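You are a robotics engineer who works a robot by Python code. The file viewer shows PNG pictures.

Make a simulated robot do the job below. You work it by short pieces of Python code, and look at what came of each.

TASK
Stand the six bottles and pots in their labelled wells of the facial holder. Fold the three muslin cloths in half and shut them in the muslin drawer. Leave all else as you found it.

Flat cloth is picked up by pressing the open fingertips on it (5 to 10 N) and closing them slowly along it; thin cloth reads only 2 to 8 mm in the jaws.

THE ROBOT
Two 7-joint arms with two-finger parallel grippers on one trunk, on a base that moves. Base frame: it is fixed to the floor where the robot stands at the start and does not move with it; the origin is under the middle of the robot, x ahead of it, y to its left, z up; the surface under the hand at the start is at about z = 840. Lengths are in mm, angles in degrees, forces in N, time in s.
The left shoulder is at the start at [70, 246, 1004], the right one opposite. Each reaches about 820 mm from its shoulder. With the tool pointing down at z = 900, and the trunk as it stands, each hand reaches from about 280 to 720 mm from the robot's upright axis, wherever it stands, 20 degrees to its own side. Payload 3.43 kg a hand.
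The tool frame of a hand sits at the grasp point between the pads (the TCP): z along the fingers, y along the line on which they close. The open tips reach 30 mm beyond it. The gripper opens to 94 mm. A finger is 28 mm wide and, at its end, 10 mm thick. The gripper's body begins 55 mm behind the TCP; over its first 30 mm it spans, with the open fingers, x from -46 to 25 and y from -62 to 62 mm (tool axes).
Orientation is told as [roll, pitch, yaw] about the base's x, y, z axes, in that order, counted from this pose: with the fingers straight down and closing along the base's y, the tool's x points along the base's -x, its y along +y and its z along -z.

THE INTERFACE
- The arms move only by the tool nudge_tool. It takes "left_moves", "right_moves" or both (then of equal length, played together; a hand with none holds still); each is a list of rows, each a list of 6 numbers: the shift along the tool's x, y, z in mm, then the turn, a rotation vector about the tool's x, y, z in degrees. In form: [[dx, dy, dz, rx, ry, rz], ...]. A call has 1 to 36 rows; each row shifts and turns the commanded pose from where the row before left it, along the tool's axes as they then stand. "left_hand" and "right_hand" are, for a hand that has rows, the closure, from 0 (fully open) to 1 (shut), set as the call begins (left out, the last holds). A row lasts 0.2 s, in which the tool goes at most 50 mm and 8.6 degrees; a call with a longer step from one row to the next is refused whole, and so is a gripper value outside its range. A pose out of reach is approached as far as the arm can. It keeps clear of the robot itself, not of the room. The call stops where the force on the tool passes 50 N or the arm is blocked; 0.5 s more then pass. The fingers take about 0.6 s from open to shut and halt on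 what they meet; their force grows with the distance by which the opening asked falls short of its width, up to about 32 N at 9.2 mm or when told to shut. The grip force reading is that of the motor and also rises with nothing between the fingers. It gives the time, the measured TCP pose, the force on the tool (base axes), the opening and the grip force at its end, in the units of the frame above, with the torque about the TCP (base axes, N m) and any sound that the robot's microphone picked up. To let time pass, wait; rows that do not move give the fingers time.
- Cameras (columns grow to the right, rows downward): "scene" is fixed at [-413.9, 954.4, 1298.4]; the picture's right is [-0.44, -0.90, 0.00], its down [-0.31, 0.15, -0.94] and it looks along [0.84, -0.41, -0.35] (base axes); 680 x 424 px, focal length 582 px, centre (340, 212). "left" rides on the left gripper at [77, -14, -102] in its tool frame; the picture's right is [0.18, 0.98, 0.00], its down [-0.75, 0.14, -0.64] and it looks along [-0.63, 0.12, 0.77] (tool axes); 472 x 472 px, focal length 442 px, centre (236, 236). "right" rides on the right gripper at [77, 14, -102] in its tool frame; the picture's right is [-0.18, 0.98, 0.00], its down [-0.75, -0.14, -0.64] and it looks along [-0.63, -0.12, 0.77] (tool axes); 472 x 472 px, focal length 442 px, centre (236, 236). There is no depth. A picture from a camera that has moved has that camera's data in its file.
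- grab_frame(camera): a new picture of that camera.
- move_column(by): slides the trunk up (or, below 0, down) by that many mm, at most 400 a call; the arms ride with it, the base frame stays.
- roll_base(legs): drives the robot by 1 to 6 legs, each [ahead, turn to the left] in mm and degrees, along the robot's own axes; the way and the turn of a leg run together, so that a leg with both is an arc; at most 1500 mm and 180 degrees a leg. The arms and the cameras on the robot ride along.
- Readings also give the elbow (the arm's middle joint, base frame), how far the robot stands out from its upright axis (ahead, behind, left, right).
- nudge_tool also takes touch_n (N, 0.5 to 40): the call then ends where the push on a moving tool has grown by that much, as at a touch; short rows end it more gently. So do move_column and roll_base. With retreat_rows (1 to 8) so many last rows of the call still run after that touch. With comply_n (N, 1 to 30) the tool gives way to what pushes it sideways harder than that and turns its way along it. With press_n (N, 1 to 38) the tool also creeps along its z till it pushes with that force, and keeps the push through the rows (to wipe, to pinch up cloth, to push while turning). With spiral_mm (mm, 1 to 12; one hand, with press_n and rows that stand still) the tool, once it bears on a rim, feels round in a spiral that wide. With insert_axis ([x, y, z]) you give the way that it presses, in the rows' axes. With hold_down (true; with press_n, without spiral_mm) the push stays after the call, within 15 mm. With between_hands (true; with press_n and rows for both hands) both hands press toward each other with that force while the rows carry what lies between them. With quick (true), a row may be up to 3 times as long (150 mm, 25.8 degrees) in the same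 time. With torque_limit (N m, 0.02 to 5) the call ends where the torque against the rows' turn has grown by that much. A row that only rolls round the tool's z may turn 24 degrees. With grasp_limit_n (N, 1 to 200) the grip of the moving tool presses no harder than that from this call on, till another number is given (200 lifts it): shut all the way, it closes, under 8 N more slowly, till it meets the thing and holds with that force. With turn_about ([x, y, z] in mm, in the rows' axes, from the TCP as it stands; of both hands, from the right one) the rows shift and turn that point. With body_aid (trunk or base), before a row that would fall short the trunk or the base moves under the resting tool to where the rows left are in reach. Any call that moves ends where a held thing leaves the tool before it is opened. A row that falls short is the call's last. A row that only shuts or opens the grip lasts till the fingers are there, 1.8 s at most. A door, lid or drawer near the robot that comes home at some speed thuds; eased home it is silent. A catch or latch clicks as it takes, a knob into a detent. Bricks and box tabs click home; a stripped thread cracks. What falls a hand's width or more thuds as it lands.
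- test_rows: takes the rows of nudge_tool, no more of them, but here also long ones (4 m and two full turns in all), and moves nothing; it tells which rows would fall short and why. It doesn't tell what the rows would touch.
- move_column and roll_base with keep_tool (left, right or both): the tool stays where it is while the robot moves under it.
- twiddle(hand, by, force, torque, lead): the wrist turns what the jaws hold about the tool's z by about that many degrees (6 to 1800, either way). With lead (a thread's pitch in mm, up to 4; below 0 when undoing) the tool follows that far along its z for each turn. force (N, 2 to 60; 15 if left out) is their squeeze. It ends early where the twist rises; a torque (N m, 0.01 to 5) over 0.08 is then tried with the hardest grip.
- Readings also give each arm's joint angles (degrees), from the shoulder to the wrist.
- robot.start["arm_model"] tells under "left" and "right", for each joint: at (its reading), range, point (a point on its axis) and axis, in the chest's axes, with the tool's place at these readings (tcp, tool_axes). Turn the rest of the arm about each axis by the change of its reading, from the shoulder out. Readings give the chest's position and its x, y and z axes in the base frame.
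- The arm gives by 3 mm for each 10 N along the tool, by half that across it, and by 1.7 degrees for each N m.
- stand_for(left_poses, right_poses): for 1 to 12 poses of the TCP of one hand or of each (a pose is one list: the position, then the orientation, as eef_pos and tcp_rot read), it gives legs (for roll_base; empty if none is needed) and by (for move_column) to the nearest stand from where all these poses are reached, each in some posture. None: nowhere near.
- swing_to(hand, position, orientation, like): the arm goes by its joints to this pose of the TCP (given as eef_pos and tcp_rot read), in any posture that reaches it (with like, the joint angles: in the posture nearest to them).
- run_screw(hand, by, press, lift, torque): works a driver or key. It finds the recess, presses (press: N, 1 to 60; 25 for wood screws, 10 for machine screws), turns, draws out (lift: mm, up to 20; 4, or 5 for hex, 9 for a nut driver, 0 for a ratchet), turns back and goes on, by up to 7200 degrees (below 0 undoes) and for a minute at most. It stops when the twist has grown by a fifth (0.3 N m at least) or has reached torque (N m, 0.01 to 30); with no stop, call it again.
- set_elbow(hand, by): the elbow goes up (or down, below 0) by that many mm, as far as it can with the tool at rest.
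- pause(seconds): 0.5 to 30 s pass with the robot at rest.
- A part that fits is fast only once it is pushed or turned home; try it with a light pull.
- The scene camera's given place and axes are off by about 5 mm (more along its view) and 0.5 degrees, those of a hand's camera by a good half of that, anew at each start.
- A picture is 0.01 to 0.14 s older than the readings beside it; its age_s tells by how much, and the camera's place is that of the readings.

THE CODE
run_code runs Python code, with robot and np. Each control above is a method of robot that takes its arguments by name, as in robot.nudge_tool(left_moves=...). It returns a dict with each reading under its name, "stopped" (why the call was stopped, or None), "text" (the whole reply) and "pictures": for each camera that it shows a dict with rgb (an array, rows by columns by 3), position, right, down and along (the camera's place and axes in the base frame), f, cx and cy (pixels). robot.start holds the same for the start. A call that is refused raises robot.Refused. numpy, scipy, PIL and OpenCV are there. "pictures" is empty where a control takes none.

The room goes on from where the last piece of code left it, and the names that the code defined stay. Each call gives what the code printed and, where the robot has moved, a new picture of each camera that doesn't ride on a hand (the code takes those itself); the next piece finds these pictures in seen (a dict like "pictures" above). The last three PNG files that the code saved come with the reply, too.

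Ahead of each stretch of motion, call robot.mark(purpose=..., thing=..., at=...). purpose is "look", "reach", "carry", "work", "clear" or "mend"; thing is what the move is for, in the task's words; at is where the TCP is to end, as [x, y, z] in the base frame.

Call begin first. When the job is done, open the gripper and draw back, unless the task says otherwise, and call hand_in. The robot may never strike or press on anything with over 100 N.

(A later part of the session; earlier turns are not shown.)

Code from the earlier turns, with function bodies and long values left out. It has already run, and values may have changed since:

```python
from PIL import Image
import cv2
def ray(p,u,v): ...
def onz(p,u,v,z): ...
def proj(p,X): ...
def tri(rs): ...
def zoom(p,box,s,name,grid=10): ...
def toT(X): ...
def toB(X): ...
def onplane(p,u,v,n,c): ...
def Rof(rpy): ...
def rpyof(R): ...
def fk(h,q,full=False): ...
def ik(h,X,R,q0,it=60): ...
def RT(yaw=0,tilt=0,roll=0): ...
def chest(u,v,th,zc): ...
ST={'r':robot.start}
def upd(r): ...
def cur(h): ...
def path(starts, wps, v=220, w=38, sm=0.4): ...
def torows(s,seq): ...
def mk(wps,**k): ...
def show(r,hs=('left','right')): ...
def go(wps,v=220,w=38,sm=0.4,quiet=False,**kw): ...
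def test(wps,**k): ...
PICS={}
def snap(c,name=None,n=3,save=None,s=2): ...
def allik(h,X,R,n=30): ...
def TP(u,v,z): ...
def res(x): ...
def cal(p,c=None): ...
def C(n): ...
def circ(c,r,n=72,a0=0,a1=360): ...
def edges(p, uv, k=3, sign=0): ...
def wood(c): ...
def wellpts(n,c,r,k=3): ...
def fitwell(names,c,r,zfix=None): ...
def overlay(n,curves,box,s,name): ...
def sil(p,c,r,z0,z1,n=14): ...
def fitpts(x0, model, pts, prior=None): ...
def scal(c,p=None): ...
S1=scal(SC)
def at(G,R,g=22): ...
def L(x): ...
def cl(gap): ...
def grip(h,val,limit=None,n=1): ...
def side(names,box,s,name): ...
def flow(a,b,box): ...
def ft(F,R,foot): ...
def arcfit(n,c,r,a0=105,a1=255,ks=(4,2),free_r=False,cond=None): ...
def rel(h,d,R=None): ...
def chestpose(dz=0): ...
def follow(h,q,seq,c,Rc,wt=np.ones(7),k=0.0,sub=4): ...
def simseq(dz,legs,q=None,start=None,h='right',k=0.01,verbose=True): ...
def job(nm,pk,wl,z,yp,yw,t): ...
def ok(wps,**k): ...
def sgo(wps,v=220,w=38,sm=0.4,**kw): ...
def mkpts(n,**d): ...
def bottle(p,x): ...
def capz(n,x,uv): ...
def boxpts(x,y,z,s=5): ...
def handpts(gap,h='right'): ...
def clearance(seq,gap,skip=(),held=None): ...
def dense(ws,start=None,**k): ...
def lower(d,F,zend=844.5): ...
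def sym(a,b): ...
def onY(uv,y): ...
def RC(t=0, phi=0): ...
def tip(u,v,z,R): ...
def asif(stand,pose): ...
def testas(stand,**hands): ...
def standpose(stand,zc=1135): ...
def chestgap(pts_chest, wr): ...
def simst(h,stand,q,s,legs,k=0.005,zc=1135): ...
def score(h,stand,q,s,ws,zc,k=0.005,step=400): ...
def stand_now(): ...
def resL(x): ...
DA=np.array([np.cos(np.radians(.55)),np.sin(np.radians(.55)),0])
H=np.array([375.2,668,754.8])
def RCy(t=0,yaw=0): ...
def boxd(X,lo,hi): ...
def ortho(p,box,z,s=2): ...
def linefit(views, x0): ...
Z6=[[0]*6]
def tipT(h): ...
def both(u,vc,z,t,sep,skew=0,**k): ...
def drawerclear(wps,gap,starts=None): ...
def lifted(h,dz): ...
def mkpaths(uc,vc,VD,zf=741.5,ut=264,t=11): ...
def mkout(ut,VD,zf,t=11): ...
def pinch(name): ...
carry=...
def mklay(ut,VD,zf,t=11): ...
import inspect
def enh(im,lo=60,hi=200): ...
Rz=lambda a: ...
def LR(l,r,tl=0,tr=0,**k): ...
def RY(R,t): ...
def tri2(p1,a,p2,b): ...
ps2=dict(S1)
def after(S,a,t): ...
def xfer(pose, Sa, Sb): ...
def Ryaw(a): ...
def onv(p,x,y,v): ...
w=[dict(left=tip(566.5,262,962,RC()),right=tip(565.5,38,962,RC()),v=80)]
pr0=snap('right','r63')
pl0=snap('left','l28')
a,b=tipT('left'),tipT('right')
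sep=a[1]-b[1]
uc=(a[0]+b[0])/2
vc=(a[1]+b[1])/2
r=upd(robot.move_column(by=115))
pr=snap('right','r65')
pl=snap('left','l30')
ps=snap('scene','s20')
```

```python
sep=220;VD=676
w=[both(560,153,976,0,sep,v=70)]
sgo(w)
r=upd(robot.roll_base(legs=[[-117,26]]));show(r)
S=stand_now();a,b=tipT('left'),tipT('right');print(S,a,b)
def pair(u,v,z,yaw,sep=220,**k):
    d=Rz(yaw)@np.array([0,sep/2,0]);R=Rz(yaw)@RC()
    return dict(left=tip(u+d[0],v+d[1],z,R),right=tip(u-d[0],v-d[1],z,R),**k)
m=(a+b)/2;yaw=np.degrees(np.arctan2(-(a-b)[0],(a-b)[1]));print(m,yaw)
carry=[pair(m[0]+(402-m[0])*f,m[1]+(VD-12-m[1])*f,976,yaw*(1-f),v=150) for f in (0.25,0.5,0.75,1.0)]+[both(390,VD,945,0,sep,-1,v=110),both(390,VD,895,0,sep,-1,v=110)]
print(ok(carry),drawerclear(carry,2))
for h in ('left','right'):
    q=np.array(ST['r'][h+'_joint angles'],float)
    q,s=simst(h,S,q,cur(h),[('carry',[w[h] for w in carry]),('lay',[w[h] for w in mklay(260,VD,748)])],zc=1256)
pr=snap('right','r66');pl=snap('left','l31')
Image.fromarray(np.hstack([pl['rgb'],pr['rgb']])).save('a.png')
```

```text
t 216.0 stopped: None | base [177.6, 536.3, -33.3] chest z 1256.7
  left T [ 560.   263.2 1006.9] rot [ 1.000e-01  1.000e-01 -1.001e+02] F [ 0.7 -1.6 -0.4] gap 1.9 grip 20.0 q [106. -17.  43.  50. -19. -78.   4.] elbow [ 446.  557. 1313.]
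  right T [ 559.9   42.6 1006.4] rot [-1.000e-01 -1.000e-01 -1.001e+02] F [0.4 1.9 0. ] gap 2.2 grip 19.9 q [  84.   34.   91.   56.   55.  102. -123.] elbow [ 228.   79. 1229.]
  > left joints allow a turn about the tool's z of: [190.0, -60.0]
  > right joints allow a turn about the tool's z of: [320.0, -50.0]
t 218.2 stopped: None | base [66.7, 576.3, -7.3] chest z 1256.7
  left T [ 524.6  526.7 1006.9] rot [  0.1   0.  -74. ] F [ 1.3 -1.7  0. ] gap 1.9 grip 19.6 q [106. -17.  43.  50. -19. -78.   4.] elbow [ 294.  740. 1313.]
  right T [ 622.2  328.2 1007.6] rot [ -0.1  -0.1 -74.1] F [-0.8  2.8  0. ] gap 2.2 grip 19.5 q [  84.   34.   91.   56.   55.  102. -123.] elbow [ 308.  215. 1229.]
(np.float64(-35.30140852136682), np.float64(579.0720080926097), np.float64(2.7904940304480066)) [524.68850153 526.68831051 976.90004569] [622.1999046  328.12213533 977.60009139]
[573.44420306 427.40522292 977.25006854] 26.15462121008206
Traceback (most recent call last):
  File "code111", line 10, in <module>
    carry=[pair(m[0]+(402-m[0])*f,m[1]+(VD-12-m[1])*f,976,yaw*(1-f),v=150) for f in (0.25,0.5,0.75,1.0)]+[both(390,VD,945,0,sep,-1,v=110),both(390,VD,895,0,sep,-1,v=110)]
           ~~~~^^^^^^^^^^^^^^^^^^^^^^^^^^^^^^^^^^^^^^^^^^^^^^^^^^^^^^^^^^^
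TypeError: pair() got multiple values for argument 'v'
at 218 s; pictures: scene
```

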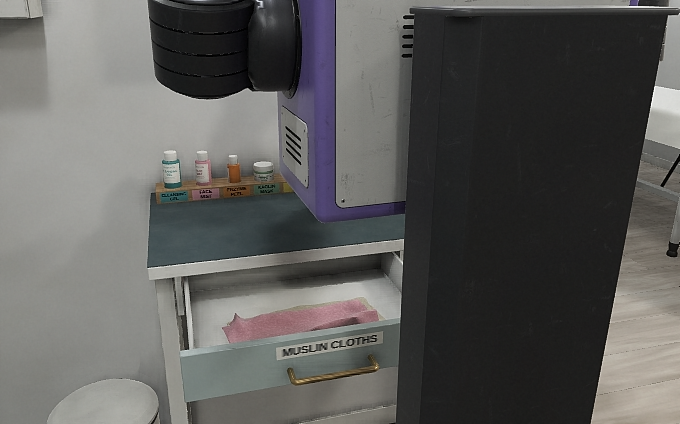

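```python
def pair(u,vv,z,yaw,sep=220,**k):
    d=Rz(yaw)@np.array([0,sep/2,0]);R=Rz(yaw)@RC()
    return dict(left=tip(u+d[0],vv+d[1],z,R),right=tip(u-d[0],vv-d[1],z,R),**k)
carry=[pair(m[0]+(398-m[0])*f,m[1]+(VD-12-m[1])*f,976,yaw*(1-f),v=160) for f in (0.25,0.5,0.75,1.0)]+[both(386,VD,945,0,sep,-1,v=110),both(386,VD,895,0,sep,-1,v=110)]
print(ok(carry),drawerclear(carry,2))
for h in ('left','right'):
    q=np.array(ST['r'][h+'_joint angles'],float)
    q,s=simst(h,S,q,cur(h),[('carry',[w[h] for w in carry]),('lay',[w[h] for w in mklay(260,VD,748)])],zc=1256)
sgo(carry)
print(tipT('left'),tipT('right'))
pr=snap('right','r66',n=1);pl=snap('left','l31',n=1)
Image.fromarray(np.hstack([pl['rgb'],pr['rgb']])).save('a.png')
ps=snap('scene','s21',n=1);zoom(ps,(180,200,420,360),4,'b.png',20)
```

```text
True {}
  carry   [122  26  27 114 -63 -44 -18] margin j2 9 elbow zmin 1324 [ 256.  956. 1374.] err 0.0 dq 12 body 137
  lay     [  93   30   24  124 -137  -52   47] margin j4 20 elbow zmin 1244 [ 274.  975. 1244.] err 0.0 dq 22 body 98
  carry   [ 70  27  88 104  39 101 -40] margin j4 37 elbow zmin 1162 [ 306.  244. 1162.] err 0.0 dq 11 body 178
  lay     [ 54  24  70 111   6  91 -12] margin j4 33 elbow zmin 1085 [ 267.  253. 1085.] err 0.0 dq 8 body 77
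t 223.5 stopped: None | base [66.7, 576.3, -7.3] chest z 1256.8
  left T [385.8 785.2 925.3] rot [  -0.2   -0.2 -100.1] F [ 0.7 -1.3  1.4] gap 1.9 grip 19.9 q [123.  24.  26. 114. -61. -42. -20.] elbow [ 259.  949. 1380.]
  right T [387.1 565.6 925.1] rot [   0.     0.2 -100. ] F [0.5 2.2 0.2] gap 2.2 grip 19.3 q [ 68.  28.  90. 104.  36. 102. -42.] elbow [ 301.  243. 1155.]
  > left joints allow a turn about the tool's z of: [160.0, -260.0]
  > right joints allow a turn about the tool's z of: [290.0, -140.0]
[385.68626762 785.13304006 895.30036554] [387.0977717  565.67366047 895.10018277]
at 224 s; pictures: scene, a.png, b.png
```

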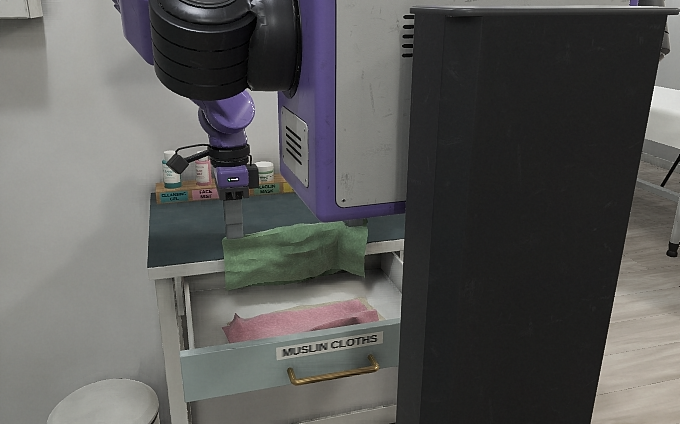

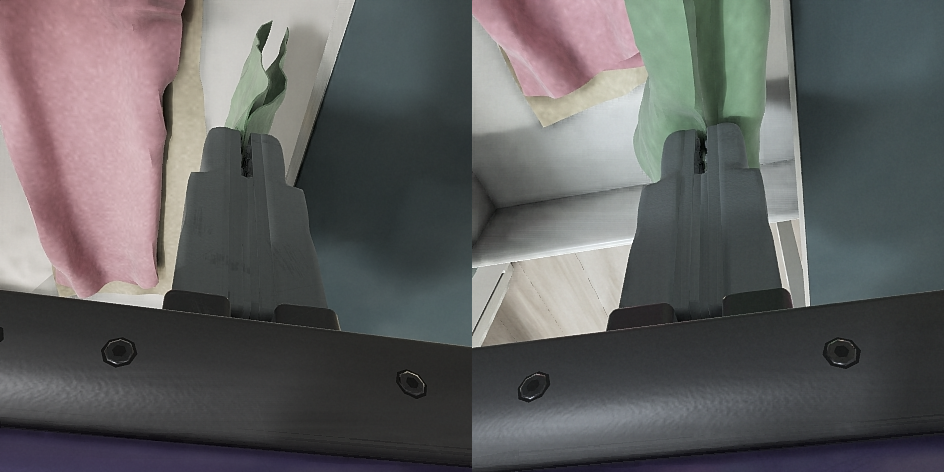

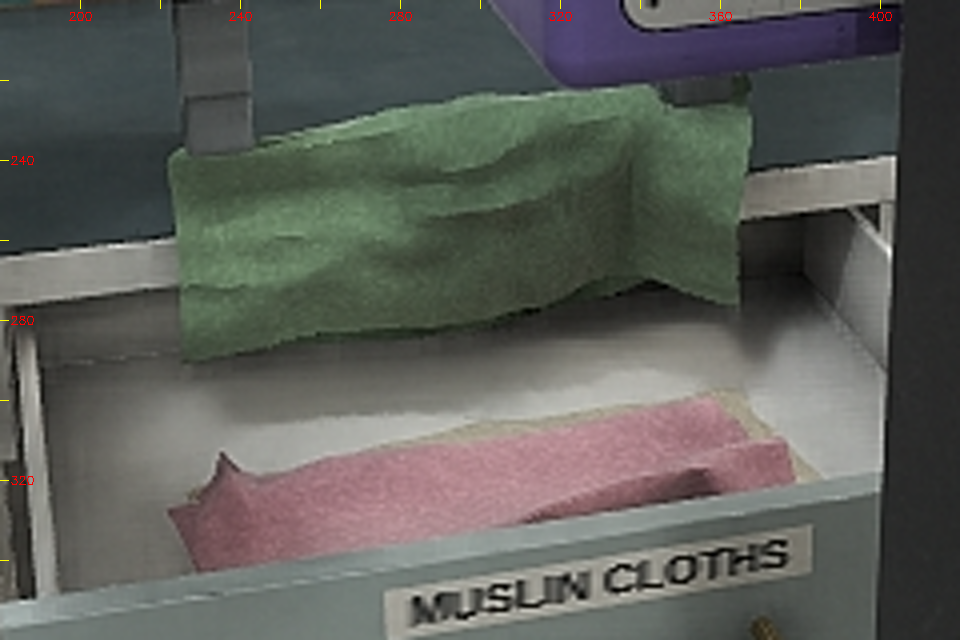

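```python
def onu(p,x,y,u):
    o,d=ray(p,x,y);o=toT(o);d=toT(d);return o+d*(u-o[0])/d[0]
print(onu(ps2,226,290,390).round(),onu(ps2,364.5,276,386).round(),onu(ps2,290,282,390).round())
zf=746;ut=270
lay=[both(386,VD,zf+122,0,sep,-1,v=80),both(ut+96,VD,zf+106,2,sep,-1,v=70),both(ut+13,VD,zf+26,10,sep,-1,v=90),both(ut,VD,zf+15,11,sep,-1,v=50)]
print(drawerclear(lay,2))
sgo(lay)
print(tipT('left'),tipT('right'))
pr=snap('right','r67',n=1);pl=snap('left','l32',n=1)
Image.fromarray(np.hstack([pl['rgb'],pr['rgb']])).save('a.png')
ps=snap('scene','s22');zoom(ps,(180,240,420,360),4,'b.png',20)
Image.fromarray(np.hstack([ortho(pl,(190,420,660,860),750,3),ortho(pr,(190,420,480,640),750,3)])).save('c.png')
```

```text
[390. 806. 791.] [386. 543. 787.] [390. 688. 792.]
{'l_front': 24, 'l_table': 36, 'l_floor': 17, 'r_front': 24, 'r_table': 34, 'r_floor': 17}
t 227.2 stopped: None | base [66.7, 576.3, -7.3] chest z 1256.1
  left T [263.8 786.7 789.9] rot [ 1.110e+01 -1.000e-01 -1.001e+02] F [ 1.2 -1.9  0.5] gap 1.7 grip 19.4 q [  96.   27.   23.  124. -137.  -49.   49.] elbow [ 283.  963. 1257.]
  right T [266.  566.4 790.5] rot [  10.9    0.  -100.1] F [0.9 2.7 0.3] gap 2.2 grip 19.3 q [ 51.  26.  75. 111.   5.  93. -17.] elbow [ 257.  247. 1078.]
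  > left joints allow a turn about the tool's z of: [270.0, -160.0]
  > right joints allow a turn about the tool's z of: [260.0, -220.0]
[269.62505282 786.64337314 760.46126492] [271.6585335  566.36098656 761.04123862]
at 228 s; pictures: scene, a.png, b.png, c.png
```

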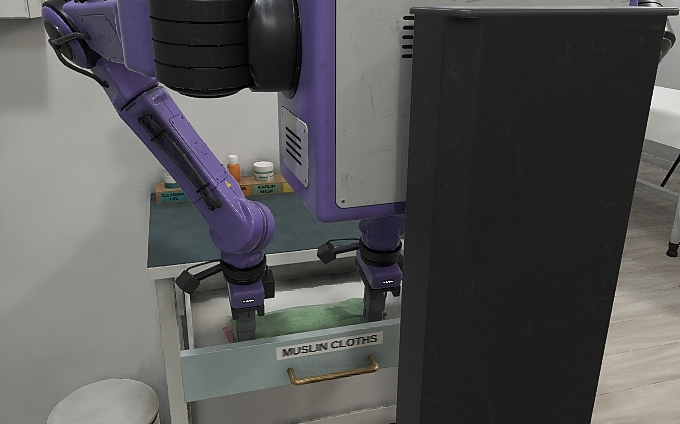

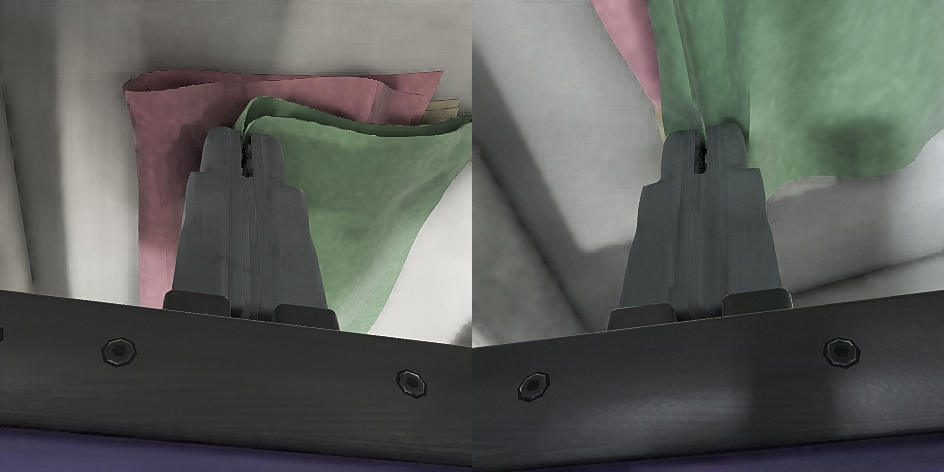

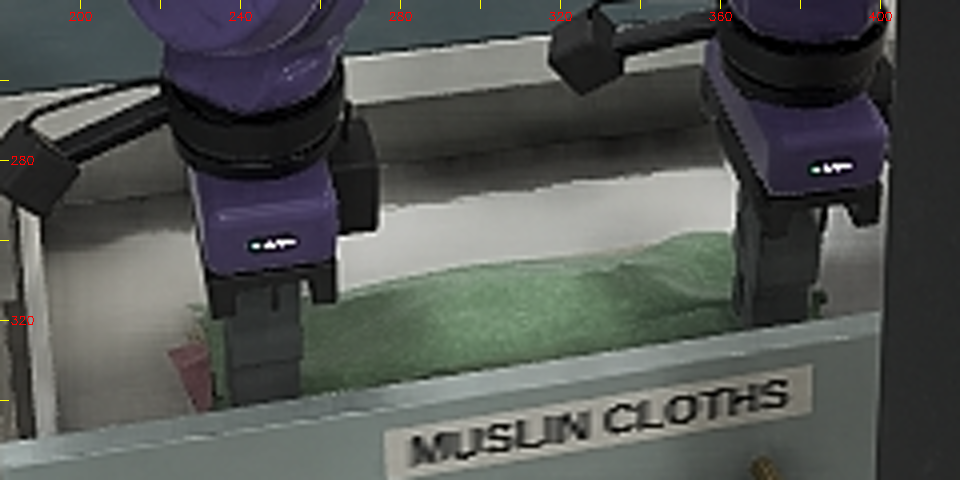

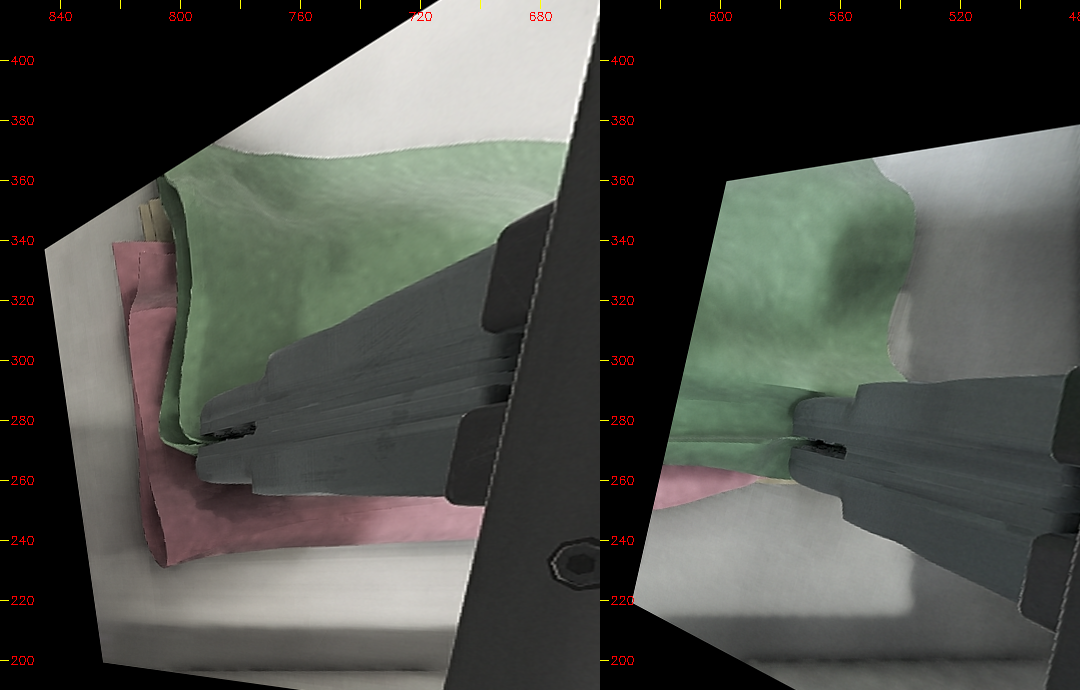

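```python
out=[both(ut-14,VD,766,11,sep,-1,v=60),both(ut-10,VD,806,11,sep,v=110),both(300,VD,895,11,sep+6,v=190)]
print(drawerclear(out,22))
robot.mark(purpose='clear',thing='green muslin cloth',at=L(out[-1]['left'][0]))
r=upd(robot.nudge_tool(left_moves=Z6*2,right_moves=Z6*2,left_hand=cl(24),right_hand=cl(24)));show(r)
sgo(out)
pr=snap('right','r68');pl=snap('left','l33')
Image.fromarray(np.hstack([pl['rgb'],pr['rgb']])).save('a.png')
ps=snap('scene','s23');zoom(ps,(180,240,420,400),4,'b.png',20)
Image.fromarray(np.hstack([ortho(pl,(190,420,560,860),752,2.5),ortho(pr,(190,420,480,640),752,2.5)])).save('c.png')
```

```text
{'l_front': 24, 'l_floor': 16, 'r_front': 25, 'r_floor': 16}
t 228.4 stopped: None | base [66.7, 576.3, -7.3] chest z 1256.1
  left T [263.9 787.  789.4] rot [  11.2    0.3 -100.1] F [0.7 0.6 0.1] gap 23.8 grip 0.0 q [  96.   26.   23.  124. -136.  -50.   49.] elbow [ 283.  961. 1256.]
  right T [265.2 565.6 790. ] rot [  10.9    0.  -100.1] F [ 0.5 -0.   0. ] gap 24.0 grip 0.0 q [ 51.  26.  75. 111.   5.  93. -17.] elbow [ 256.  247. 1078.]
  > left joints allow a turn about the tool's z of: [270.0, -160.0]
  > right joints allow a turn about the tool's z of: [260.0, -220.0]
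t 230.6 stopped: None | base [66.7, 576.3, -7.3] chest z 1256.8
  left T [294.1 789.  924.7] rot [ 1.100e+01 -1.000e-01 -1.002e+02] F [-0.6  0.3  0.1] gap 23.8 grip 0.0 q [ 129.   26.   18.  139. -114.  -39.   32.] elbow [ 242.  957. 1402.]
  right T [294.4 563.9 924.5] rot [  10.9    0.  -100.1] F [0.4 0.7 0.3] gap 24.0 grip 0.1 q [ 66.  30.  83. 125.  16. 108. -24.] elbow [ 291.  232. 1143.]
  > left joints allow a turn about the tool's z of: [260.0, -150.0]
  > right joints allow a turn about the tool's z of: [280.0, -200.0]
at 231 s; pictures: scene, a.png, b.png, c.png
```

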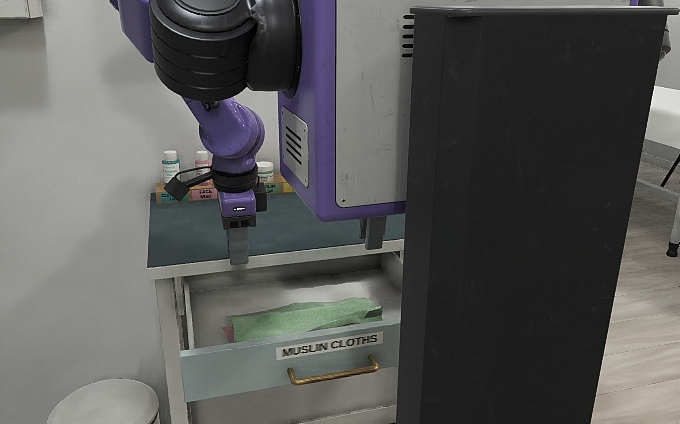

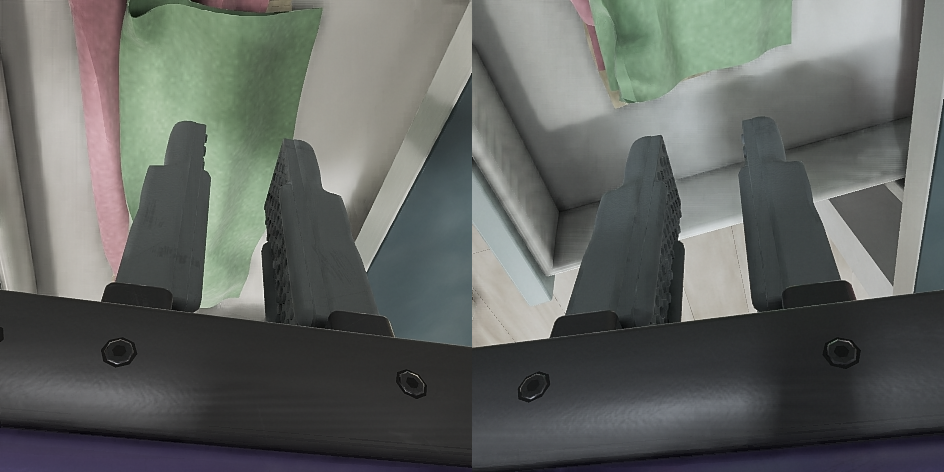

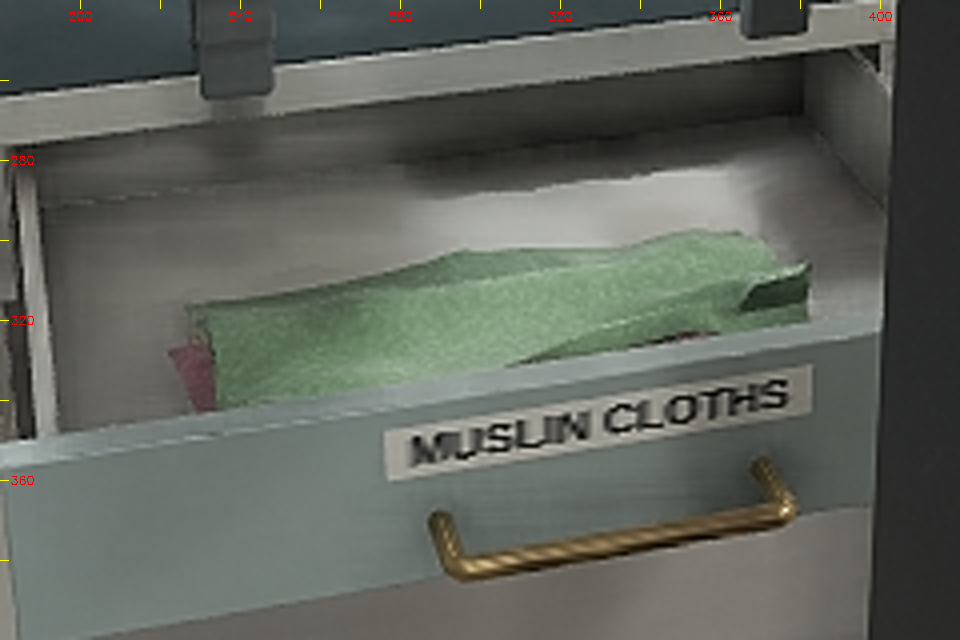

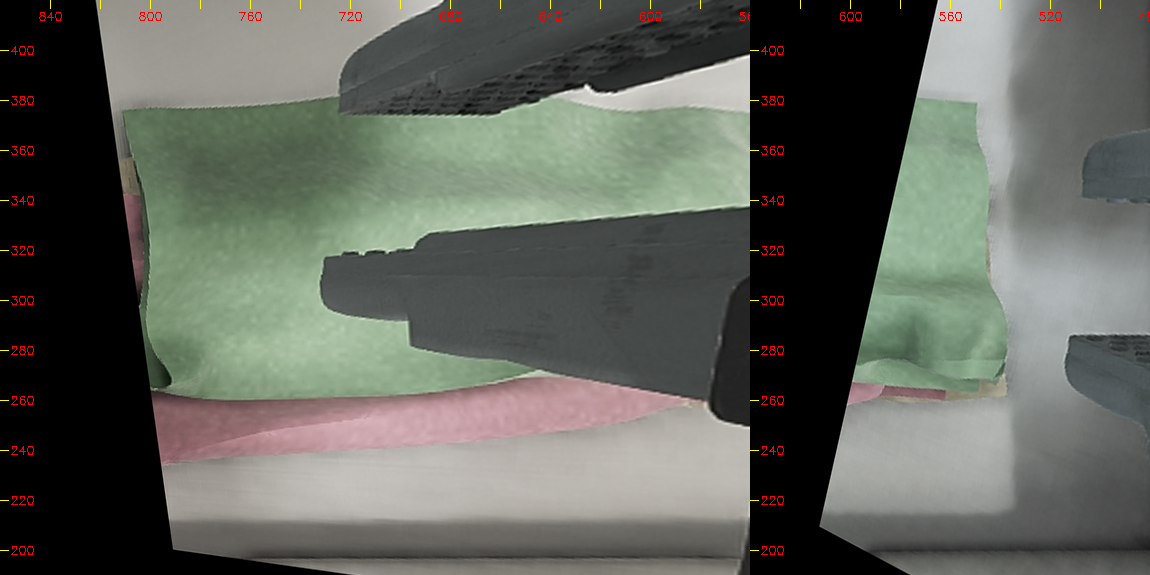

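```python
print('top',onv(ps2,382,306,541).round(),tri2(pr,(140,70),ps2,(375,308)))
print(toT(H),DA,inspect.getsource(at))
ps2=dict(S1);ps2['rgb']=ps['rgb']
Hb=TP(139.2,666.6,755)
print(proj(ps2,np.array([TP(139.2,733,755),TP(139.2,604,755),Hb])))
Rh=RC(37)
app=[dict(left=tip(235,730,868,RC(26)),right=tip(340,490,930,RC(6)),v=150),dict(left=tip(170,692,842,RC(35)),right=tip(375,430,950,RC(0)),v=130),dict(left=tip(133,675,822,RC(38)),v=90),dict(left=at(Hb,Rh,50),v=80)]
print(toT(at(Hb,Rh,50)[0]),toT(at(Hb,Rh,50)[0]+30*Rh[:,2]))
print(ok(app+[dict(left=at(Hb,Rh,17),v=60)]),drawerclear(app,24),drawerclear(app+[dict(left=at(Hb,Rh,17),v=60)],24))
q=np.array(ST['r']['left_joint angles'],float)
q,s=simst('left',S,q,cur('left'),[('app',[w['left'] for w in app]),('in',[at(Hb,Rh,17)]),('push',[at(TP(375.2,668,755),Rh,17)])],zc=1256)
```

```text
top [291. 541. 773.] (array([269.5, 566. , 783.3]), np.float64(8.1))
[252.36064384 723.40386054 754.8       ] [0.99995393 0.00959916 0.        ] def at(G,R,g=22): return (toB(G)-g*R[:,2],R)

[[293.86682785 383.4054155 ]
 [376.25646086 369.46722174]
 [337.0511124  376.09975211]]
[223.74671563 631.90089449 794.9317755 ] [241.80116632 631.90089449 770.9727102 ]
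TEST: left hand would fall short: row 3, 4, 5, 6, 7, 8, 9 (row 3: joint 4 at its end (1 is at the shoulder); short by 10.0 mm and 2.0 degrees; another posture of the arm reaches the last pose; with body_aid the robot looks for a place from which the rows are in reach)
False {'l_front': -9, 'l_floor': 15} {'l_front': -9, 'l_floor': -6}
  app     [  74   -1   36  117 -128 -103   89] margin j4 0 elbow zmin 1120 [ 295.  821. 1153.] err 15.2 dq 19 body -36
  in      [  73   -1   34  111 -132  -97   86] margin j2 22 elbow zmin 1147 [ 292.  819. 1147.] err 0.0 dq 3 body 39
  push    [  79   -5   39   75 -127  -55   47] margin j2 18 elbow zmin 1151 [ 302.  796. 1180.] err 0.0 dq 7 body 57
at 231 s; pictures: scene
```

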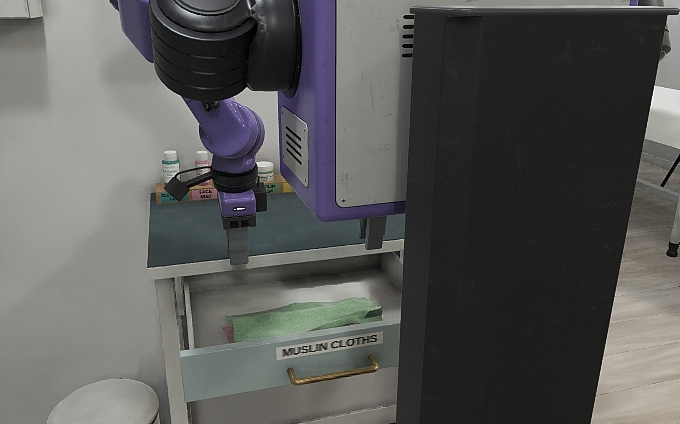

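```python
print(H)
Hb=np.array([139.2,666.6,755.])
print(toT(at(Hb,Rh,47)[0]+30*Rh[:,2]))
app=[dict(left=tip(292,730,855,RC(25)),right=tip(345,490,925,RC(6)),v=150),dict(left=tip(200,705,836,RC(35)),right=tip(380,430,950,RC(0)),v=140),dict(left=tip(138,695,826,RC(38)),v=110),dict(left=at(Hb,Rh,50),v=90)]
fin=[dict(left=at(Hb,Rh,17),v=60)]
print(ok(app+fin),drawerclear(app,24),drawerclear(app+fin,24))
q=np.array(ST['r']['left_joint angles'],float)
q,s=simst('left',S,q,cur('left'),[('app',[w['left'] for w in app]),('in',[at(Hb,Rh,17)]),('push',[at(np.array([375.2,668,755]),Rh,17)])],zc=1256)
```

```text
[375.2 668.  754.8]
[128.96914461 666.6        768.57680367]
True {'l_front': 12} {'l_front': 5, 'l_floor': 17}
  app     [  57    2   31  123 -126 -130  107] margin j4 4 elbow zmin 1078 [ 253.  837. 1078.] err 0.0 dq 17 body -17
  in      [  59    0   29  118 -130 -121  103] margin j4 22 elbow zmin 1081 [ 258.  828. 1086.] err 0.0 dq 5 body 23
  push    [  84    3   30  103 -139  -71   73] margin j2 23 elbow zmin 1093 [ 308.  841. 1202.] err 0.0 dq 9 body 30
at 231 s; pictures: scene
```

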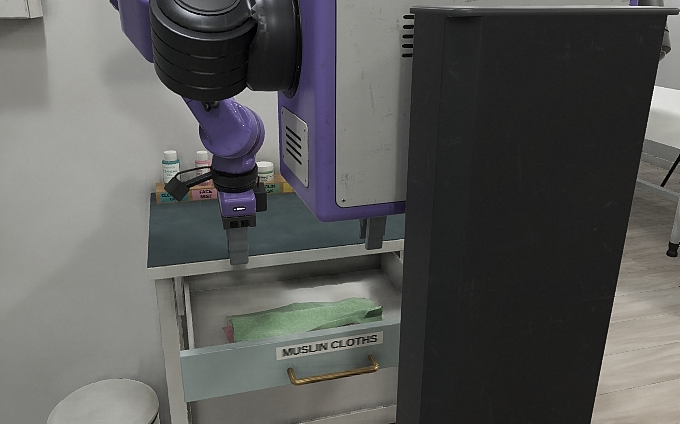

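```python
for vv,tt,vg in [(705,38,666.6),(740,38,680),(765,38,680),(765,42,680),(750,44,680),(720,45,675)]:
    G=np.array([139.2,vg,755.])
    app=[dict(left=tip(285,max(vv,745),852,RC(27)),right=tip(345,490,925,RC(6)),v=150),dict(left=tip(200,vv,834,RC(tt-3)),right=tip(380,430,950,RC(0)),v=140),dict(left=tip(140,vv-5,822,RC(tt)),v=110),dict(left=tip(122,(vv+vg)/2-10,788,RC((tt+37)/2)),v=110),dict(left=at(G,Rh,48),v=90)]
    print(vv,tt,ok(app+[dict(left=at(G,Rh,17),v=60)]),drawerclear(app,24))
    q=np.array(ST['r']['left_joint angles'],float)
    q,s=simst('left',S,q,cur('left'),[('app',[w['left'] for w in app])],zc=1256)
```

```text
705 38 True {'l_front': 11}
  app     [  55    6   32  123 -129 -130  103] margin j4 4 elbow zmin 1071 [ 245.  853. 1071.] err 0.0 dq 16 body -12
740 38 True {'l_front': 11}
  app     [  53   12   34  124 -136 -130   99] margin j4 2 elbow zmin 1064 [ 234.  885. 1064.] err 0.0 dq 17 body -6
765 38 True {'l_front': 11}
  app     [  49   18   37  124 -142 -129   92] margin j4 0 elbow zmin 1054 [ 215.  910. 1054.] err 0.0 dq 17 body 3
765 42 True {'l_front': 10}
  app     [  48   19   38  124 -142 -129   91] margin j4 1 elbow zmin 1053 [ 213.  913. 1053.] err 0.0 dq 19 body 3
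750 44 True {'l_front': 8}
  app     [  51   15   35  124 -139 -129   95] margin j4 2 elbow zmin 1058 [ 225.  898. 1059.] err 0.0 dq 21 body -5
720 45 True {'l_front': 8}
  app     [  54   10   33  124 -134 -130  100] margin j4 3 elbow zmin 1062 [ 237.  875. 1065.] err 0.0 dq 22 body -8
at 231 s; pictures: scene
```

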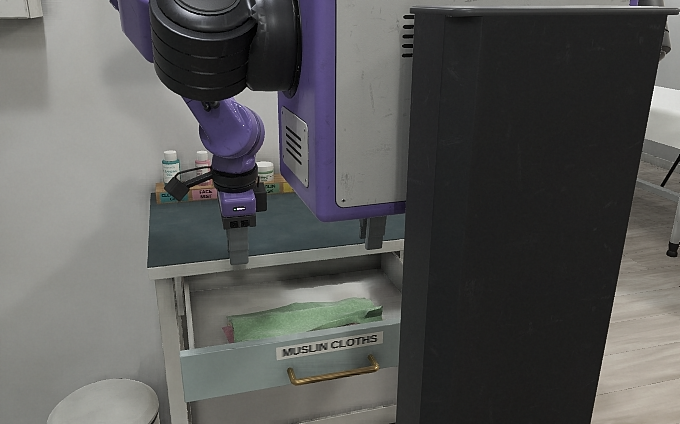

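```python
vv,tt,vg=732,38,675
G=np.array([139.2,vg,755.])
app=[dict(left=tip(288,748,851,RC(27)),right=tip(345,490,925,RC(6)),v=140),dict(left=tip(200,vv,834,RC(tt-3)),right=tip(380,430,950,RC(0)),v=130),dict(left=tip(139,vv-5,823,RC(tt)),v=100),dict(left=tip(121,(vv+vg)/2-10,788,RC(37.5)),v=100),dict(left=at(G,Rh,48),v=80)]
print(drawerclear(app,24))
robot.mark(purpose='reach',thing='muslin drawer',at=L(at(G,Rh,17)[0]))
sgo(app)
print(tipT('left'))
pl=snap('left','l34',save='a.png')
ps=snap('scene','s24');zoom(ps,(180,240,420,424),4,'b.png',20)
im=pl['rgb'].copy()
for v in range(604,734,4):
    x,y=proj(pl,TP(139.2,v,755));cv2.circle(im,(int(x),int(y)),1,(255,0,0),-1)
zoom(im,(0,0,472,472),2,'a.png',20)
```

```text
{'l_front': 10}
t 234.3 stopped: None | base [66.7, 576.3, -7.3] chest z 1257.6
  left T [110.2 675.1 793.1] rot [ 37.1   0.1 -99.7] F [ 1.3  0.5 -1. ] gap 23.8 grip 0.1 q [  54.    9.   33.  123. -132. -131.  101.] elbow [ 238.  871. 1066.]
  right T [379.9 429.8 980.5] rot [   0.2   -0.2 -100. ] F [0.1 0.5 0. ] gap 24.0 grip 0.1 q [ 72.  55.  94. 122.  42. 104. -53.] elbow [ 237.  128. 1201.]
  > left joints allow a turn about the tool's z of: [110.0, -100.0]
  > right joints allow a turn about the tool's z of: [280.0, -130.0]
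[128.32870778 675.21988865 769.17251858]
at 234 s; pictures: scene, b.png, a.png
```

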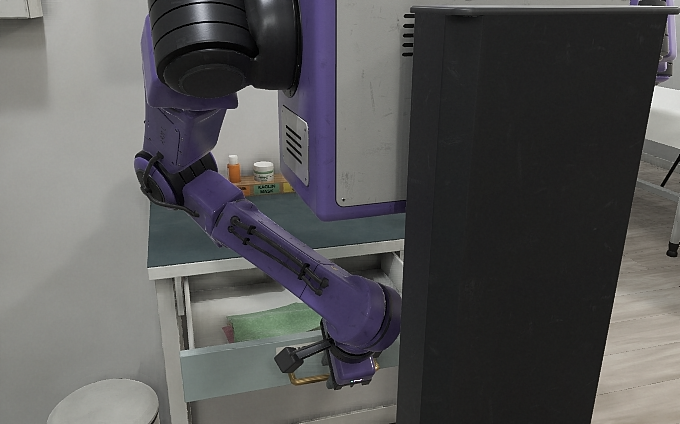

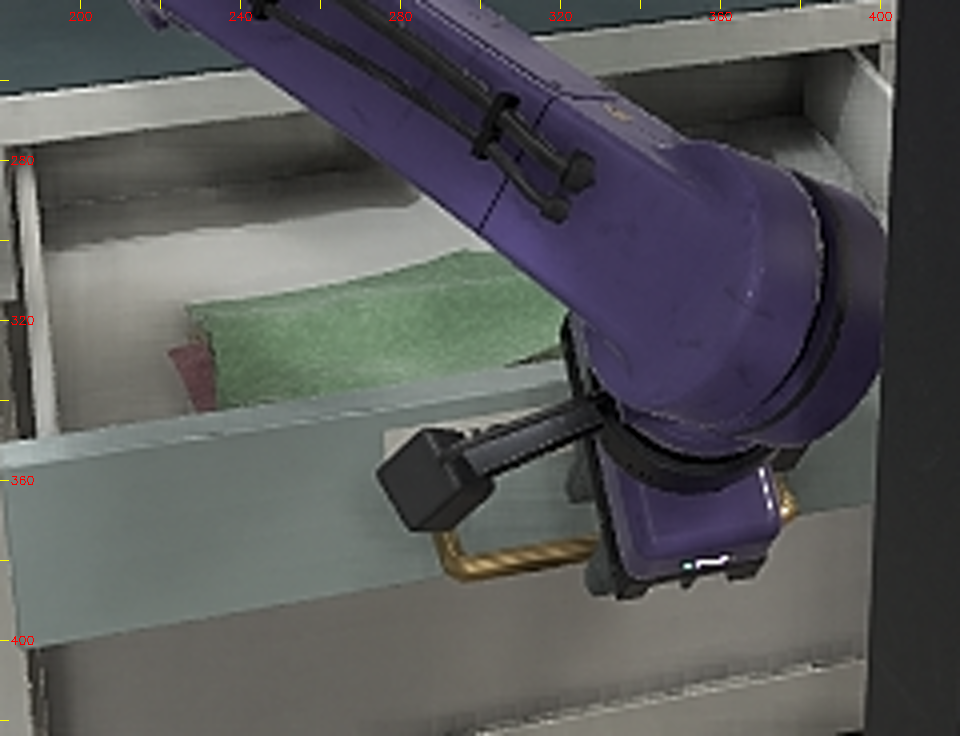

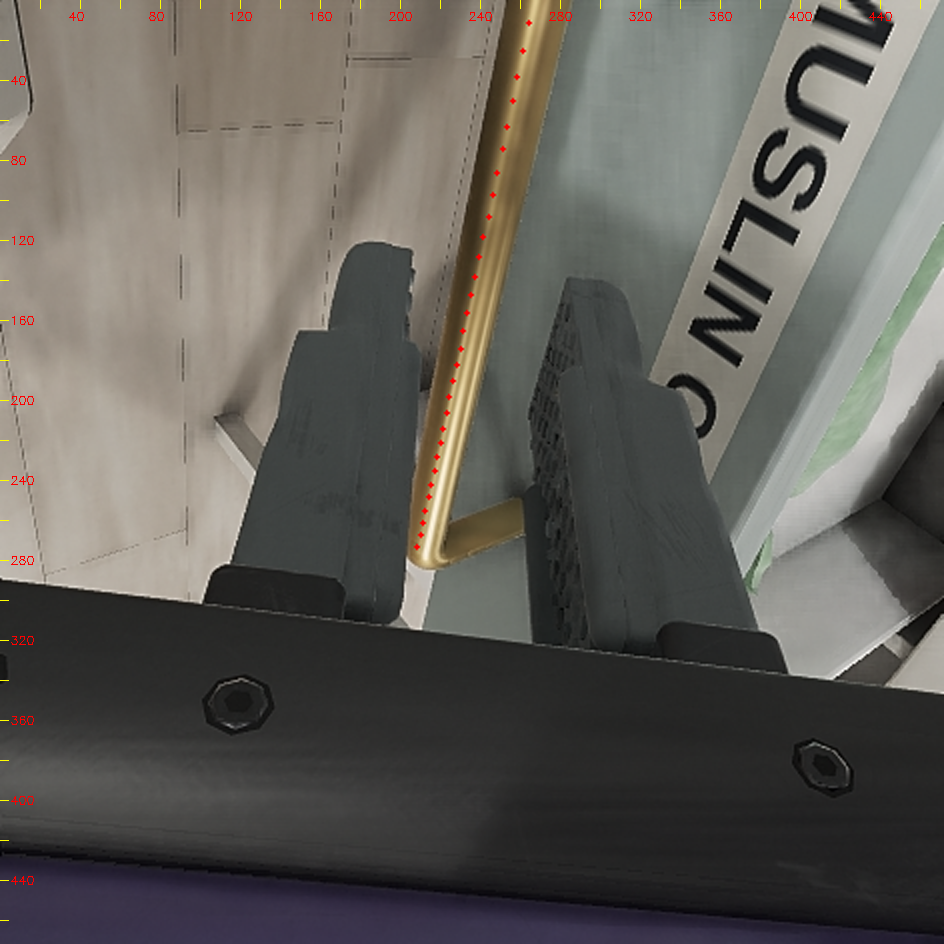

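```python
G=np.array([139.8,vg,755.])
sgo([dict(left=at(G,Rh,17),v=60)])
grip('left',1.0,limit=30)
p0,R0_=cur('left')
DAb=np.array(DA,float);print(DAb,toB(DAb))
tgt=(p0+toB(DAb)*222,R0_)
robot.mark(purpose='work',thing='muslin drawer',at=L(p0+toB(DAb)*236))
r=sgo([dict(left=tgt,v=95)],sm=0.8,comply_n=8)
print(toT(cur('left')[0]-p0));print(r['text'][-600:])
ps=snap('scene','s25');zoom(ps,(140,200,440,380),3,'b.png',20)
pl=snap('left','l35',save='a.png')
```

```text
t 235.6 stopped: None | base [66.7, 576.3, -7.3] chest z 1257.6
  left T [129.8 674.5 768.7] rot [ 3.710e+01  1.000e-01 -1.003e+02] F [ 1.4  0.  -0.8] gap 23.8 grip 0.1 q [  56.    6.   31.  118. -135. -121.   98.] elbow [ 248.  859. 1076.]
  > left joints allow a turn about the tool's z of: [90.0, -100.0]
t 236.2 stopped: None | base [66.7, 576.3, -7.3] chest z 1257.6
  left T [129.8 674.5 768.5] rot [ 37.1  -0.2 -99.9] F [ 0.6  0.1 -0.6] gap 9.6 grip 31.9 q [  56.    6.   31.  118. -135. -121.   99.] elbow [ 248.  859. 1076.]
  > left joints allow a turn about the tool's z of: [90.0, -100.0]
[0.99995393 0.00959916 0.        ] [ 0.98616871 -0.16574463  0.        ]
t 239.8 stopped: None | base [66.7, 576.3, -7.3] chest z 1257.5
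  left T [346.3 675.8 768.3] rot [ 36.5  -0.1 -99.9] F [-9.   2.5  0.3] gap 9.6 grip 32.0 q [  83.    5.   31.  105. -140.  -74.   74.] elbow [ 306.  854. 1196.]
  > left joints allow a turn about the tool's z of: [270.0, -150.0]
[ 2.16413175e+02  1.33700110e+00 -2.00000000e-01]
ight_eef_pos: [448.3, 357.1, 981.2]
right_tcp_rot: [0.2, -0.2, -100.0]
right_force: [0.4, 1.0, -0.1]
right_moment: [-0.14, 0.07, 0.02]
right_finger_gap: 24.0
right_grasp_force: 0.1
right_joint angles: [72.2, 55.0, 93.6, 122.0, 42.5, 104.2, -53.0]
right_elbow: [256.0, 84.0, 1201.0]
left joints allow a turn about the tool's z of: [270.0, -150.0]
trunk travel left (down, up): [-837.0, 3.0]
robot x, y, heading: [66.7, 576.3, -7.3]
stands out: [460.0, 270.0, 320.0, 530.0]
chest position: [65.7, 579.6, 1257.5]
chest axes: [[0.9915, -0.1299, 0.0012], [0.1299, 0.9915, -0.0003], [-0.0012, 0.0005, 1.0]]
at 240 s; pictures: scene, b.png, a.png
```

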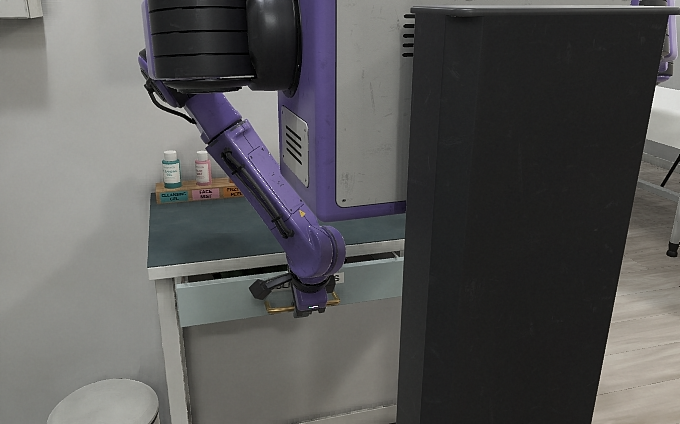

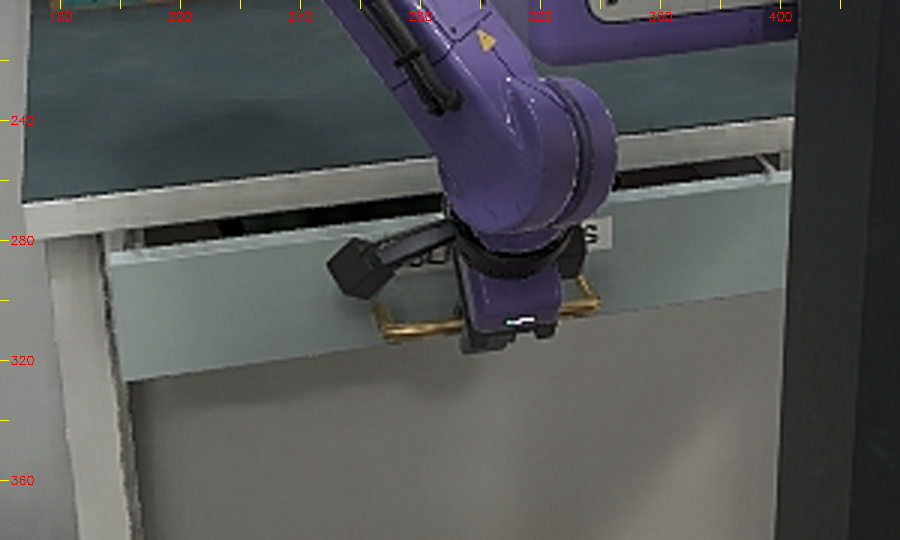

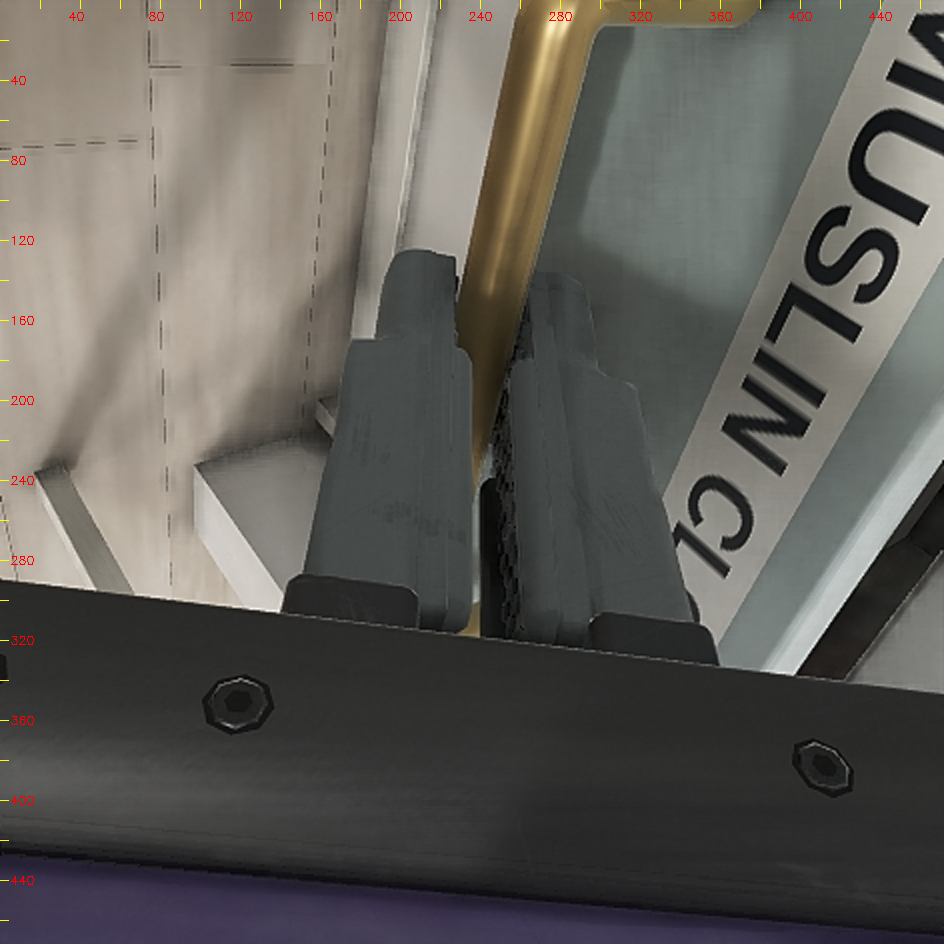

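```python
p1,R1_=cur('left')
d=R1_.T@toB(DAb)
rows=[list(d*4)+[0,0,0]]*3+[list(d*2.5)+[0,0,0]]*5
r=upd(robot.nudge_tool(left_moves=rows,touch_n=10));show(r,['left'])
print(toT(cur('left')[0]-p0));print(r['text'][:300])
ps=snap('scene','s26');zoom(ps,(140,200,440,380),3,'b.png',20)
zoom(robot.start['pictures']['scene'],(140,200,440,380),3,'a.png',20)
```

```text
t 241.8 stopped: None | base [66.6, 576.3, -7.3] chest z 1257.6
  left T [365.9 676.  768.2] rot [ 36.2  -0.1 -99.8] F [-17.5   4.    1.5] gap 9.6 grip 32.2 q [  84.    5.   31.  103. -140.  -69.   71.] elbow [ 307.  852. 1202.]
  > left joints allow a turn about the tool's z of: [260.0, -160.0]
  > heard: click
[236.09127231   1.48699029  -0.3       ]
time_s: 241.8
left_eef_pos: [478.7, 601.4, 768.2]
left_tcp_rot: [36.2, -0.1, -99.8]
left_force: [-16.5, 7.0, 1.5]
left_moment: [-0.01, 0.27, 0.35]
left_finger_gap: 9.6
left_grasp_force: 32.2
left_joint angles: [83.9, 4.6, 31.0, 102.6, -139.5, -69.3, 71.2]
left_elbow: [452.0, 785.0, 1202.0]
right_eef
at 242 s; pictures: scene, b.png, a.png
```

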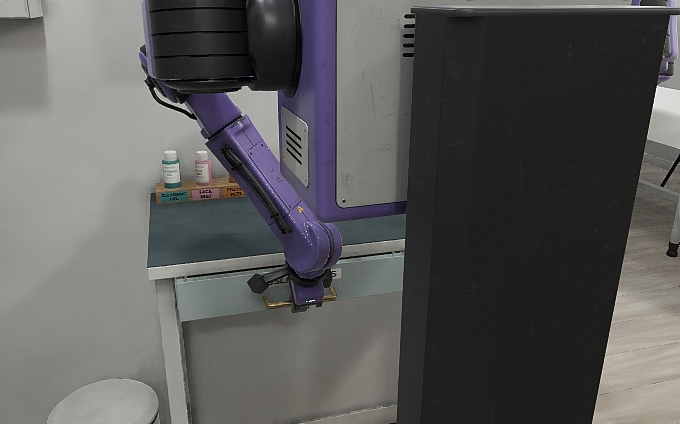

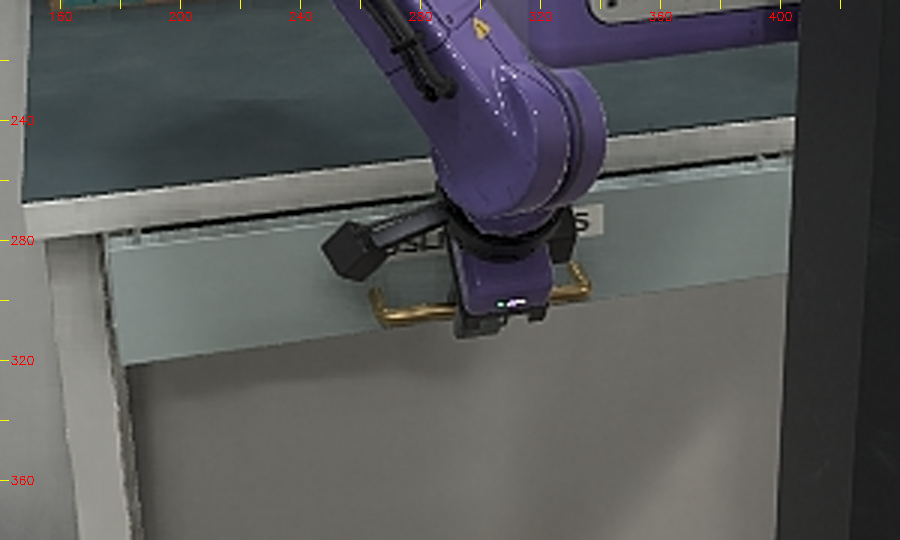

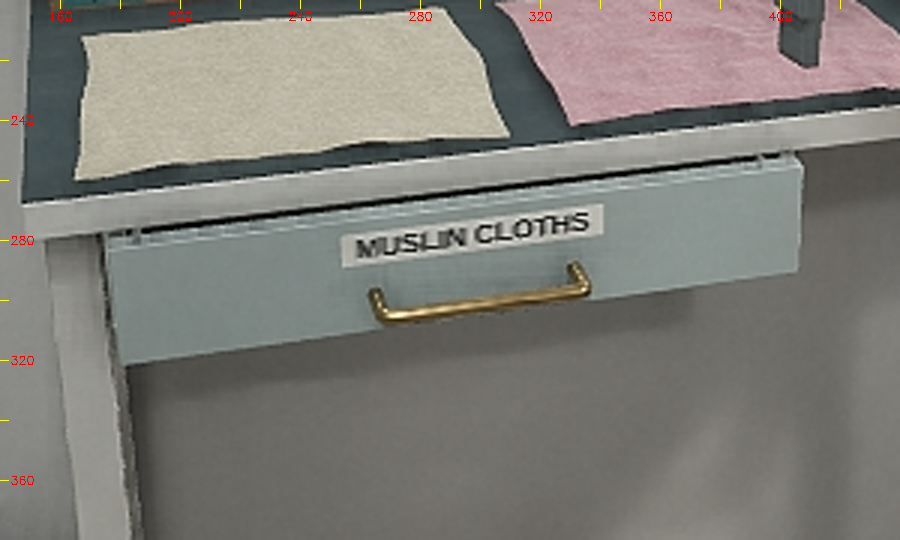

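```python
robot.mark(purpose='clear',thing='muslin drawer',at=L(tip(280,760,850,RC(28))[0]))
p1,R1_=cur('left');d=R1_.T@toB(DAb)
r=upd(robot.nudge_tool(left_moves=[list(-d*3)+[0,0,0],[0]*6],left_hand=cl(24)));show(r,['left'])
p1,R1_=cur('left')
sgo([dict(left=(p1-45*R1_[:,2],R1_),v=70),dict(left=tip(325,690,800,RC(36)),v=130)])
w=[dict(left=tip(280,760,835,RC(28)),right=tip(370,420,955,RC(0)),v=130)]
sgo(w,left_hand=0.0,right_hand=0.0)
ps=snap('scene','s27');zoom(ps,(140,130,440,380),3,'b.png',20)
zoom(PICS['s20'],(140,135,350,215),5,'a.png',20)
```

```text
t 242.3 stopped: None | base [66.8, 576.3, -7.3] chest z 1257.6
  left T [371.6 675.  769.6] rot [  36.8    0.3 -100. ] F [-4.6  2.7  4.4] gap 23.5 grip 0.1 q [  84.    4.   31.  102. -139.  -70.   71.] elbow [ 309.  851. 1203.]
  > left joints allow a turn about the tool's z of: [270.0, -160.0]
t 244.1 stopped: None | base [66.7, 576.3, -7.3] chest z 1257.4
  left T [310.2 690.3 822.6] rot [ 3.620e+01 -1.000e-01 -1.004e+02] F [ 0.3  0.1 -0.9] gap 23.8 grip 0.1 q [  90.    9.   32.  121. -137.  -83.   78.] elbow [ 309.  876. 1233.]
  > left joints allow a turn about the tool's z of: [90.0, -160.0]
t 245.7 stopped: None | base [66.7, 576.3, -7.3] chest z 1257.4
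  left T [265.8 759.9 861.2] rot [  28.    -0.3 -100.1] F [ 0.8  0.2 -0.7] gap 93.8 grip 0.0 q [ 103.   20.   22.  138. -142.  -74.   75.] elbow [ 293.  934. 1292.]
  right T [370.  419.8 984.3] rot [   0.2   -0.2 -100. ] F [ 0.3  0.6 -0.1] gap 94.1 grip 0.1 q [ 72.  58.  94. 125.  43. 104. -53.] elbow [ 227.  118. 1205.]
  > left joints allow a turn about the tool's z of: [90.0, -140.0]
  > right joints allow a turn about the tool's z of: [270.0, -130.0]
at 246 s; pictures: scene, b.png, a.png
```

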